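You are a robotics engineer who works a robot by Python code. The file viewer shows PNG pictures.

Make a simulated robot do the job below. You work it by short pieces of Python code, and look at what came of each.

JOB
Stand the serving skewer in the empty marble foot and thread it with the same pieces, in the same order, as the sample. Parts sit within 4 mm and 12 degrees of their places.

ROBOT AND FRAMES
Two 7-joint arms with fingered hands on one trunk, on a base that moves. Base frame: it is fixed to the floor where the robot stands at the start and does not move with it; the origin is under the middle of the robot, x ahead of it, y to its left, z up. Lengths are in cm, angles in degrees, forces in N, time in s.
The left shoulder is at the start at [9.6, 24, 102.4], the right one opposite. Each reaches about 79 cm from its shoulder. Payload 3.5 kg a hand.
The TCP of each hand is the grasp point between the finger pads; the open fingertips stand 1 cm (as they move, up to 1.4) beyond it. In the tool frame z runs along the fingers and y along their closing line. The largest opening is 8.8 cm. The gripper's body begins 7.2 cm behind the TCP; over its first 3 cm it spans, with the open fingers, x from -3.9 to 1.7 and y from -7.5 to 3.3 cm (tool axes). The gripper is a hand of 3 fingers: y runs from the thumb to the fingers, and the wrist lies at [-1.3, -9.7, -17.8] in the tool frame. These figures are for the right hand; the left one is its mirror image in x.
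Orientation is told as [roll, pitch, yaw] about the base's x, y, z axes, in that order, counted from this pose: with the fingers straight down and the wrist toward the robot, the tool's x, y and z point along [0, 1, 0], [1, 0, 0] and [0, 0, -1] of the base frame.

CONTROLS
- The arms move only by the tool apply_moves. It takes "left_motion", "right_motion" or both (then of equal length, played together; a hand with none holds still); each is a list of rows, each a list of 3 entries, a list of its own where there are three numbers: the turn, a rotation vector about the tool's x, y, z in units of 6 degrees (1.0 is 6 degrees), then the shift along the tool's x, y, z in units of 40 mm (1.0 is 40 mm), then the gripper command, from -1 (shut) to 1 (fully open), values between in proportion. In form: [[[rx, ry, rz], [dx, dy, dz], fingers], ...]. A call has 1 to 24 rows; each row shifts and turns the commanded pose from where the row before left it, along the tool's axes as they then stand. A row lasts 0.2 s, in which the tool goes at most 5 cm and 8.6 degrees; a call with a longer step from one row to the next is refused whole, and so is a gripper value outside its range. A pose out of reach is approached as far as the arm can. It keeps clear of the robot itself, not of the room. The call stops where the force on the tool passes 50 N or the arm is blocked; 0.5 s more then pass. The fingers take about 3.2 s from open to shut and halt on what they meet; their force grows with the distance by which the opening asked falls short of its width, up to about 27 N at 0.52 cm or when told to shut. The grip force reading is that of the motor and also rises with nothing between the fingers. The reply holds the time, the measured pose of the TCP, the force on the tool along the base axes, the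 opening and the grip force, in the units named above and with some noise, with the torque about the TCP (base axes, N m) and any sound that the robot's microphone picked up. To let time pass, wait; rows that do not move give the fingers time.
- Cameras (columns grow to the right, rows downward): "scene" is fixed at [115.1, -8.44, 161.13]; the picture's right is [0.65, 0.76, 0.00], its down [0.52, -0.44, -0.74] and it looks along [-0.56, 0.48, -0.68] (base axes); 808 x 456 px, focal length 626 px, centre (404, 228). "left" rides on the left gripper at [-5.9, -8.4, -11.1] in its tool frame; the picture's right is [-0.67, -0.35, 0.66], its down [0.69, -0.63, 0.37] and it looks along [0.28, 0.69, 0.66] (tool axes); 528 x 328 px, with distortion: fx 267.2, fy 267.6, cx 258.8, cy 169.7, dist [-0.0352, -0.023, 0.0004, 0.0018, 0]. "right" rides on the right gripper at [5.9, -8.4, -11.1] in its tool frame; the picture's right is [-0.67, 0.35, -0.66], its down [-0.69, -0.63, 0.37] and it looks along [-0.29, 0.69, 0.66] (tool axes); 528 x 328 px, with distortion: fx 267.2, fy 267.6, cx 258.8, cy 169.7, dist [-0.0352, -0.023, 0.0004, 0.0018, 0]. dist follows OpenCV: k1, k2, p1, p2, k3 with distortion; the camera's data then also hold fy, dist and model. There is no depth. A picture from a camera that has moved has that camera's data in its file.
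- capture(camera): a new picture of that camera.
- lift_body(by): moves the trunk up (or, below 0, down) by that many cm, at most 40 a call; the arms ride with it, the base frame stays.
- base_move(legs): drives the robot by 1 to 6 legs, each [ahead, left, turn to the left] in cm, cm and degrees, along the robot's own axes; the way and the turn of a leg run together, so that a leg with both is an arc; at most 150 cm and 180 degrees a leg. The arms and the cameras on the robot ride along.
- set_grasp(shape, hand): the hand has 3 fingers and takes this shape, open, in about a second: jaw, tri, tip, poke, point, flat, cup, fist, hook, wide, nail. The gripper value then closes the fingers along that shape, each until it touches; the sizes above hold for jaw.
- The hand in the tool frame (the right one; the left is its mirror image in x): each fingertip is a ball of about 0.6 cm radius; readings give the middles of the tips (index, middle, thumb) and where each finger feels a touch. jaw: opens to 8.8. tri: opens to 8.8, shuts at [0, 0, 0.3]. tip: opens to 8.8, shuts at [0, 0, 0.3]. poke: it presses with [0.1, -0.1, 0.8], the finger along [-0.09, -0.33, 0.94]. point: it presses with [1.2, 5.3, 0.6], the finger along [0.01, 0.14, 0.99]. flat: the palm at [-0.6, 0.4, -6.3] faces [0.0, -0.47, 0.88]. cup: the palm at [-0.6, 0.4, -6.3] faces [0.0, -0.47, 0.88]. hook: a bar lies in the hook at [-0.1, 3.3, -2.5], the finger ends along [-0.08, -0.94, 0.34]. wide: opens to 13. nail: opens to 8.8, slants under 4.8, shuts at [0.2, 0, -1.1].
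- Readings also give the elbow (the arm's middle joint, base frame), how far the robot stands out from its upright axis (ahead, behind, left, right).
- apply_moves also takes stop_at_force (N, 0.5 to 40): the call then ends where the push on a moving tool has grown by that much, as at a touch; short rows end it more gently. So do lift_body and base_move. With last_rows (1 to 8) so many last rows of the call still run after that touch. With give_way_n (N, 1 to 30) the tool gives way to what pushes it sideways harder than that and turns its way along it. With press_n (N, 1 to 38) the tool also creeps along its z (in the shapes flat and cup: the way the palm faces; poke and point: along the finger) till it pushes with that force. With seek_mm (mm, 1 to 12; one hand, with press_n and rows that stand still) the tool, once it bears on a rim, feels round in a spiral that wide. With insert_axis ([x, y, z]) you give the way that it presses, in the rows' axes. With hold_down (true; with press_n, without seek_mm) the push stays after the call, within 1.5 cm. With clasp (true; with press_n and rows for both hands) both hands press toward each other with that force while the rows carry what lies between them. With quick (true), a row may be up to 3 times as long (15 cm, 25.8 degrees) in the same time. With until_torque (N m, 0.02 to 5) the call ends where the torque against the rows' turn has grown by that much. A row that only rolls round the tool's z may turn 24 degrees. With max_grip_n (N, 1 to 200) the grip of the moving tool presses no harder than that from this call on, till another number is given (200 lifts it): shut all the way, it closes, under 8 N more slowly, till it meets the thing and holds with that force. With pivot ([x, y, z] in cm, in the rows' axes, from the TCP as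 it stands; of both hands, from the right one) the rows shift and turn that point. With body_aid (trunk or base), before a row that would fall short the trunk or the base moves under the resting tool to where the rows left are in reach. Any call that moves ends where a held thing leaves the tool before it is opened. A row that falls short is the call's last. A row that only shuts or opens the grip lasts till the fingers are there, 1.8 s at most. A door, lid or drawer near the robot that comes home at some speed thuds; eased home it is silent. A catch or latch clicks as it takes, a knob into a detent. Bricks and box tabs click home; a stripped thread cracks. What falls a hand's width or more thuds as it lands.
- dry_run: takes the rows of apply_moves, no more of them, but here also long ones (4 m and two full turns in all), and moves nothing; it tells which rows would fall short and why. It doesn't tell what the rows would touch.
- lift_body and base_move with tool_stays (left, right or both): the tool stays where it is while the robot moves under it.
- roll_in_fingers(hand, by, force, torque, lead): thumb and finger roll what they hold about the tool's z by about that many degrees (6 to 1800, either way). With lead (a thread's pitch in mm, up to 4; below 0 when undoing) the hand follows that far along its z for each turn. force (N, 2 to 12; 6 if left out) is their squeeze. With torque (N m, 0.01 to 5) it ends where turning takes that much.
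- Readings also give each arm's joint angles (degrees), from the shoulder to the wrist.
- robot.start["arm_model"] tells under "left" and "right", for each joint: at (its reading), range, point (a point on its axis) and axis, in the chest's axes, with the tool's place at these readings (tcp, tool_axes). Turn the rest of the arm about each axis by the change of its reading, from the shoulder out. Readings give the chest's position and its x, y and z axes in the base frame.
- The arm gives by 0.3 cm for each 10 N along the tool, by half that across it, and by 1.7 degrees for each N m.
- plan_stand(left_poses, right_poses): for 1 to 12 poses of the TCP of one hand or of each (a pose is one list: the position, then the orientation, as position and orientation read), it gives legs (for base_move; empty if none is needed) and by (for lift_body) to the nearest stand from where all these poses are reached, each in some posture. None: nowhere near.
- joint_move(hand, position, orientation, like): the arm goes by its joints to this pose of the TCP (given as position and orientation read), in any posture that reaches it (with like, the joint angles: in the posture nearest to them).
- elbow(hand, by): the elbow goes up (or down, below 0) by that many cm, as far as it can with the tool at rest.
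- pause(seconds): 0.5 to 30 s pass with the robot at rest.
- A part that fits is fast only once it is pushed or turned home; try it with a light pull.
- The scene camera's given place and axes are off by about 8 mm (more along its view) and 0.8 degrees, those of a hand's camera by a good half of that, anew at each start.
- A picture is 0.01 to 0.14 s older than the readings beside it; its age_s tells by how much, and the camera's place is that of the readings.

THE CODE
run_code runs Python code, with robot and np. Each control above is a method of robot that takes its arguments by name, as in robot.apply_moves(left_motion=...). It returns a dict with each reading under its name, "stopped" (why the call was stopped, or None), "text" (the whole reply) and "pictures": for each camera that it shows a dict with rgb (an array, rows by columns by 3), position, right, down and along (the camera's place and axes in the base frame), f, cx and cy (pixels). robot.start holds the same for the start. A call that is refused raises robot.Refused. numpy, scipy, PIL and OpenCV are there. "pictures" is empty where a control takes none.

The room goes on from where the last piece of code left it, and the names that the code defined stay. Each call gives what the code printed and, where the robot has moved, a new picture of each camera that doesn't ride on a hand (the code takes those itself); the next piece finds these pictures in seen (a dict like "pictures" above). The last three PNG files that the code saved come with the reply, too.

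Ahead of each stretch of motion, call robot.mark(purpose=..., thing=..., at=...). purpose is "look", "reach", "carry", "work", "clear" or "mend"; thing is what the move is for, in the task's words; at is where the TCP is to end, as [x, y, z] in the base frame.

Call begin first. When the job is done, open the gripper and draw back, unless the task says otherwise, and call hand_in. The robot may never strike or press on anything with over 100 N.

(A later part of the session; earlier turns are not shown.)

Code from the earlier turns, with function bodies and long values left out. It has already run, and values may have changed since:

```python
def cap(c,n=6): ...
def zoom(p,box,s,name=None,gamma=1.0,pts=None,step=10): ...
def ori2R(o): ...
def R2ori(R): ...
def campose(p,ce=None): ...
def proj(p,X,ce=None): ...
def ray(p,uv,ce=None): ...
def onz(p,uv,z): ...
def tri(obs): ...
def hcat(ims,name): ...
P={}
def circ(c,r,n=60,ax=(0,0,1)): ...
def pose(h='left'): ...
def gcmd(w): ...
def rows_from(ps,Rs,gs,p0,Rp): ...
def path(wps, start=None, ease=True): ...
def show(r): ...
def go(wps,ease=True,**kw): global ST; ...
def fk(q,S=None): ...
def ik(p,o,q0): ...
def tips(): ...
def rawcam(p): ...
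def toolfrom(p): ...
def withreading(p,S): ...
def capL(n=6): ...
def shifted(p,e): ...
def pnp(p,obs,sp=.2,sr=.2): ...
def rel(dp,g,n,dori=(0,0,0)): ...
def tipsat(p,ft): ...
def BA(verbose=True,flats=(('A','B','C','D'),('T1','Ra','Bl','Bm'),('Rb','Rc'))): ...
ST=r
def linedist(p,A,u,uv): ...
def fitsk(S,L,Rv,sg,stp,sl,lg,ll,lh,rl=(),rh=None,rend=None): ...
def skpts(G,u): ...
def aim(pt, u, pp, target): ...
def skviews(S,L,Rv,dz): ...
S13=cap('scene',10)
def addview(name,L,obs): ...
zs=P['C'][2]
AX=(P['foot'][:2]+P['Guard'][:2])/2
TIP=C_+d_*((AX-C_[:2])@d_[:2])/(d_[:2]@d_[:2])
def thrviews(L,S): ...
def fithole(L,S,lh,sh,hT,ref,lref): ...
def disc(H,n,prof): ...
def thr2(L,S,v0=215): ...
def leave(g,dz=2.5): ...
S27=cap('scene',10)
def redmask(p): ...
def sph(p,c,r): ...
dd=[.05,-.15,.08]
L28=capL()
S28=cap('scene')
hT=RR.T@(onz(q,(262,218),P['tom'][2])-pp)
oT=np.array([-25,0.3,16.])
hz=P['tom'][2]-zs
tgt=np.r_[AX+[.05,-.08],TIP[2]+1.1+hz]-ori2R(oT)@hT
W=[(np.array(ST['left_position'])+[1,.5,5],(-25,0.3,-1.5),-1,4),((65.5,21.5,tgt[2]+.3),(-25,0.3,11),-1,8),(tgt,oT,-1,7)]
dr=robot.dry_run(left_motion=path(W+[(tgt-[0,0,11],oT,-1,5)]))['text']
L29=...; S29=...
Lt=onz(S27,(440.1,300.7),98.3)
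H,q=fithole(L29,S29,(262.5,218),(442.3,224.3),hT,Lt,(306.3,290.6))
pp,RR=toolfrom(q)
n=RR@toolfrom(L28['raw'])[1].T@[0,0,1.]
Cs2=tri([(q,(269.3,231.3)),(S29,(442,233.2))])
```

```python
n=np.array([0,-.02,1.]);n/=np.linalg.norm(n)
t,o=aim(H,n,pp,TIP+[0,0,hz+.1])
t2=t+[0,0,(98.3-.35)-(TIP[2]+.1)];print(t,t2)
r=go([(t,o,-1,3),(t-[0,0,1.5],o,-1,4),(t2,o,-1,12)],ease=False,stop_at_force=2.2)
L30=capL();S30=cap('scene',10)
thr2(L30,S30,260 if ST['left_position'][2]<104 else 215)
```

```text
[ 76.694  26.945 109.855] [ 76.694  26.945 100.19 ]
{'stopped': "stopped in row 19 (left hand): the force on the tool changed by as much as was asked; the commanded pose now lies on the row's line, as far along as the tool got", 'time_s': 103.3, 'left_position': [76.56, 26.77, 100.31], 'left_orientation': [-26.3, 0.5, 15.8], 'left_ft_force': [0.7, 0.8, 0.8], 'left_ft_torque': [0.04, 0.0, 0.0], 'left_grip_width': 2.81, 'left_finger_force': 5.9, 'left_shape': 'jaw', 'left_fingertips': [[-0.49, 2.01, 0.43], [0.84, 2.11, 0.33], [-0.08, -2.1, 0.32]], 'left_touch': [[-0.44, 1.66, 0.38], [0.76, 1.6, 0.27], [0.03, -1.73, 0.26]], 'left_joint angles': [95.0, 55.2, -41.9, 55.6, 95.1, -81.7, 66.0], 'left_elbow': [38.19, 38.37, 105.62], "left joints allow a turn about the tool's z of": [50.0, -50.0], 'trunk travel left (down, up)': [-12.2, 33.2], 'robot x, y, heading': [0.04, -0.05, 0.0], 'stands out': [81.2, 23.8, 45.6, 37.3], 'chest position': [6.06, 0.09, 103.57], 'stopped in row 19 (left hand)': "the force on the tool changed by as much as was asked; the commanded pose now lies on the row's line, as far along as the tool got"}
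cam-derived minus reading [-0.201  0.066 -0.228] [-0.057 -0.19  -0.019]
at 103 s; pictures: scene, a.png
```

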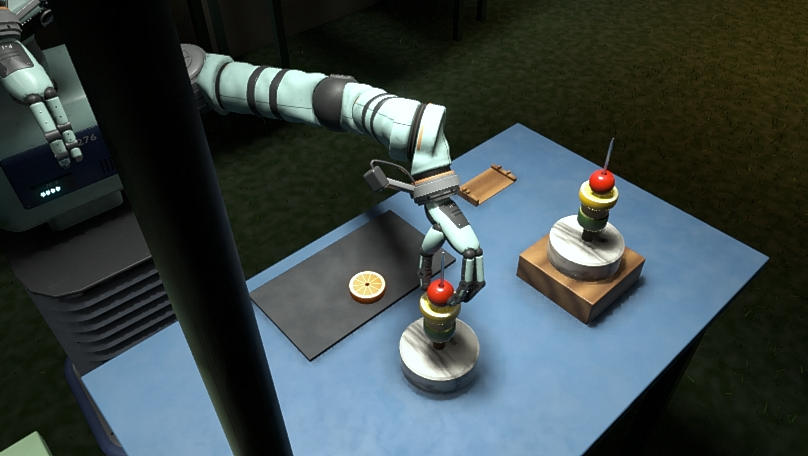

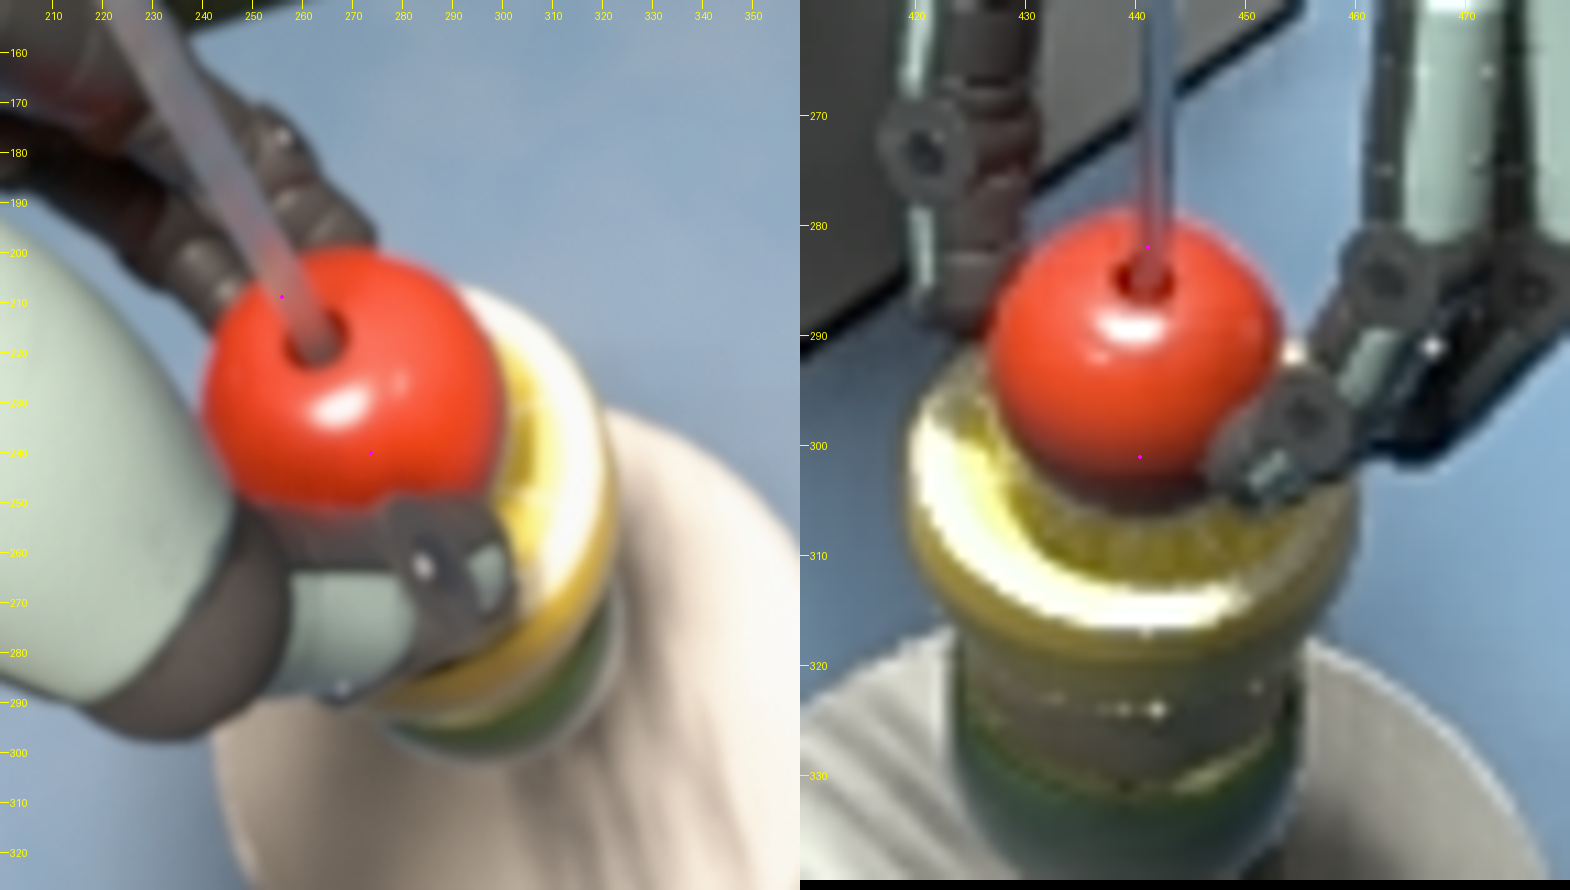

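```python
W=leave(1,3.0)+[((67,35,104),(-23,0,13),1,4),((54,37,104),(-20,0,8),1,7)]
dr=robot.dry_run(left_motion=path(W))['text'];print(dr,path.mx)
assert dr.startswith('every row')
robot.mark(purpose='clear',thing='tomato',at=[54,37,104])
r=go(W)
S31=cap('scene',10);L31=capL()
zoom(L31,(0,0,528,328),3,'a.png',0.7,step=20)
hcat([zoom(S31,(395,240,485,400),7,None,0.7),zoom(S31,(545,125,635,285),7,None,0.7)],'b.png')
def zon(xy,uv):
    C_,d_=ray(S31,uv);return C_+d_*((xy-C_[:2])@d_[:2])/(d_[:2]@d_[:2])
print('mine',zon(AX,(442.9,251.3))[2]-zon(AX,(440.7,285))[2],'sample',zon(P['stip'][:2],(613,137.3))[2]-zon(P['stip'][:2],(603.5,173.2))[2])
```

```text
every row is in reach
left fingertips at the last pose, as now bent (base frame): [[56.0, 36.8, 103.7], [55.9, 38.1, 103.3], [51.9, 36.6, 103.6]] (np.float64(2.4941160044563975), np.float64(1.443752616235669))
{'stopped': None, 'time_s': 108.8, 'left_position': [53.9, 37.02, 103.77], 'left_orientation': [-19.9, -0.3, 7.9], 'left_ft_force': [-0.1, -0.7, -0.1], 'left_ft_torque': [0.02, 0.02, -0.02], 'left_grip_width': 8.07, 'left_finger_force': 0.1, 'left_shape': 'jaw', 'left_fingertips': [[-0.5, 4.83, 0.3], [0.95, 5.03, 0.29], [0.02, -5.05, 0.09]], 'left_joint angles': [63.1, 106.7, -25.8, 104.3, 125.0, -74.4, 61.5], 'left_elbow': [16.96, 52.35, 112.17], "left joints allow a turn about the tool's z of": [80.0, -70.0], 'trunk travel left (down, up)': [-12.2, 33.2], 'robot x, y, heading': [0.04, -0.05, 0.0], 'stands out': [60.1, 23.8, 59.1, 37.2], 'chest position': [5.93, 0.23, 103.55]}
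cam-derived minus reading [-0.144 -0.025 -0.051] [-0.124  0.081 -0.006]
mine 6.0447964496971025 sample 6.045039051929805
at 110 s; pictures: scene, a.png, b.png
```

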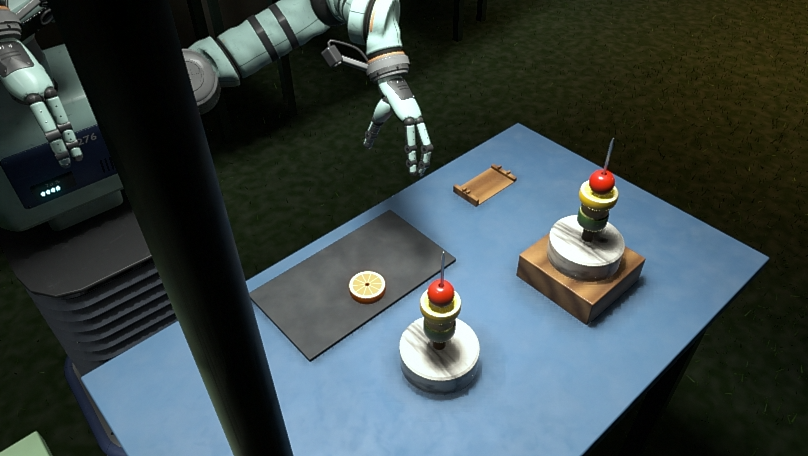

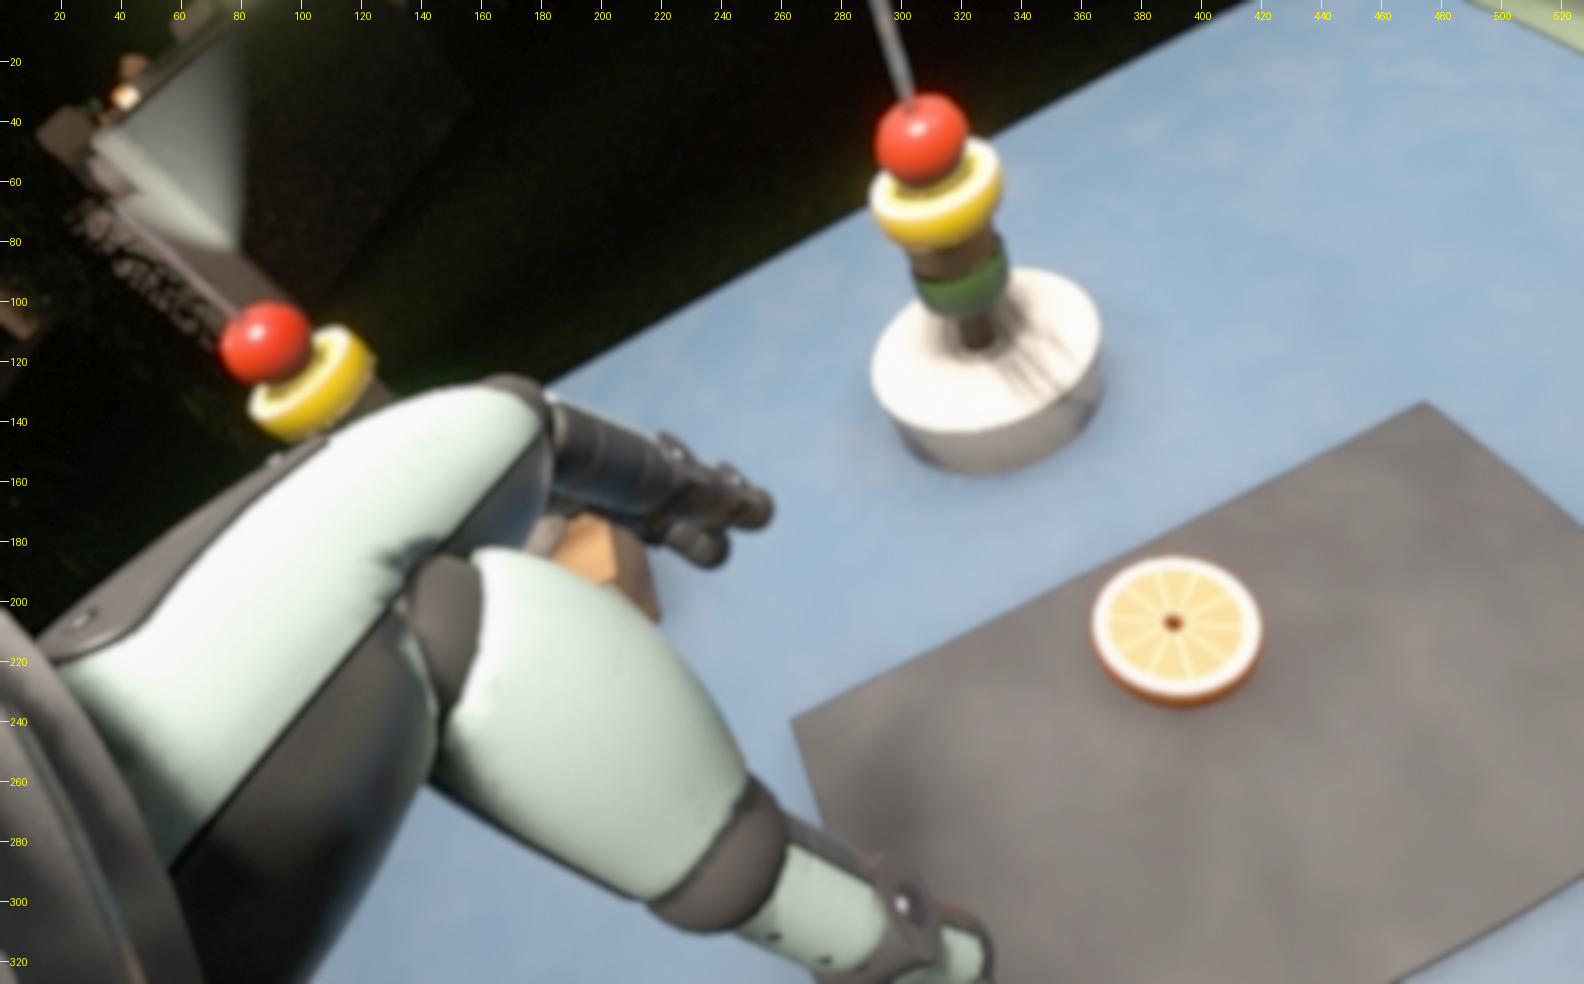

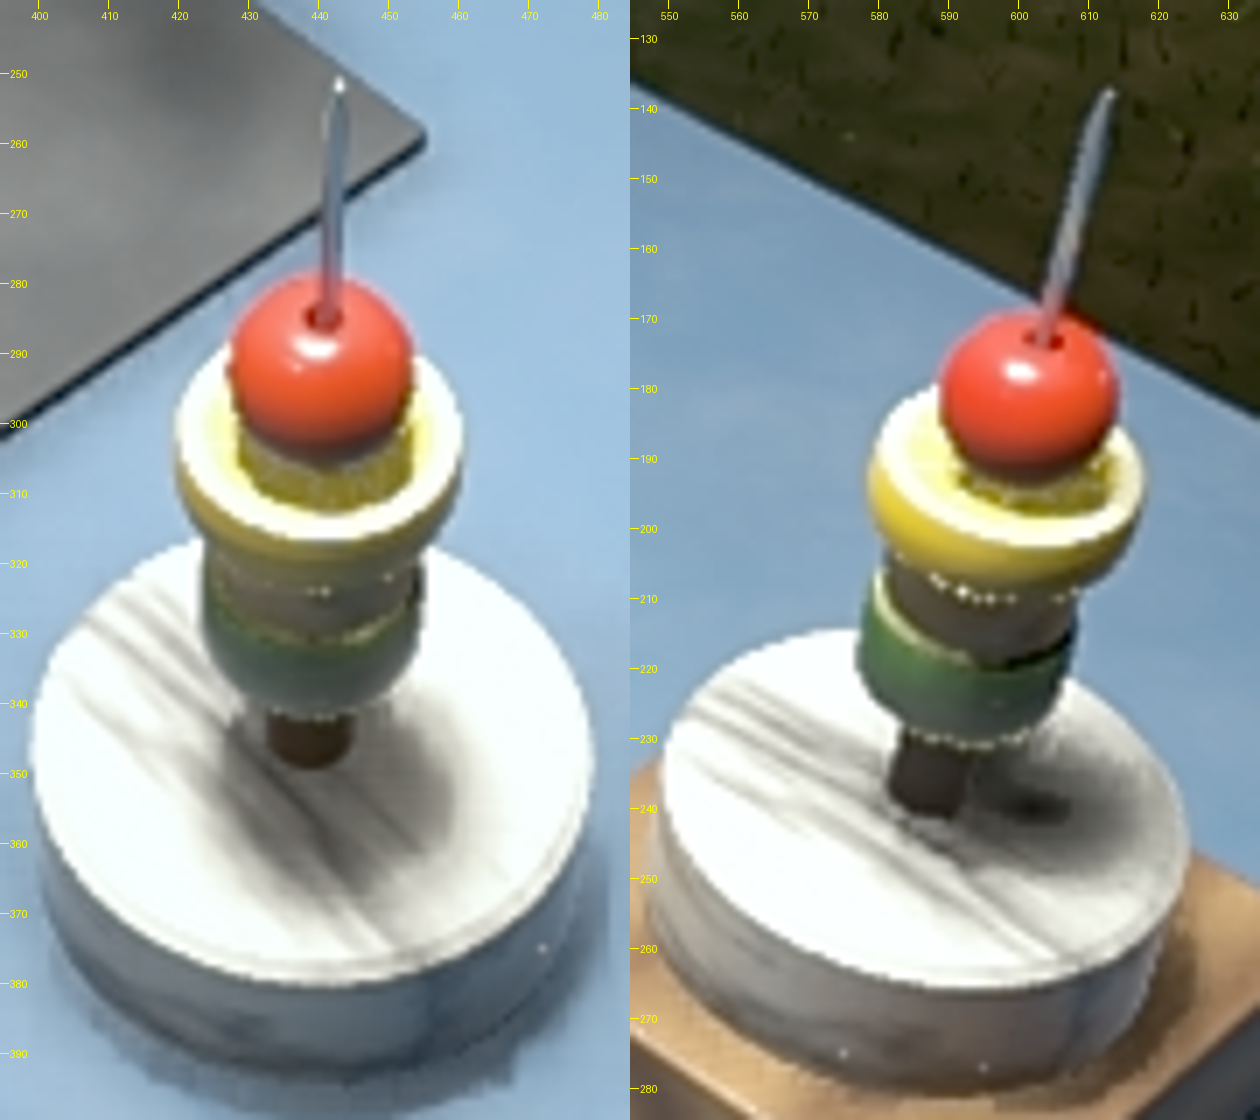

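Request:
hand_in()

```text
Handed in.
```

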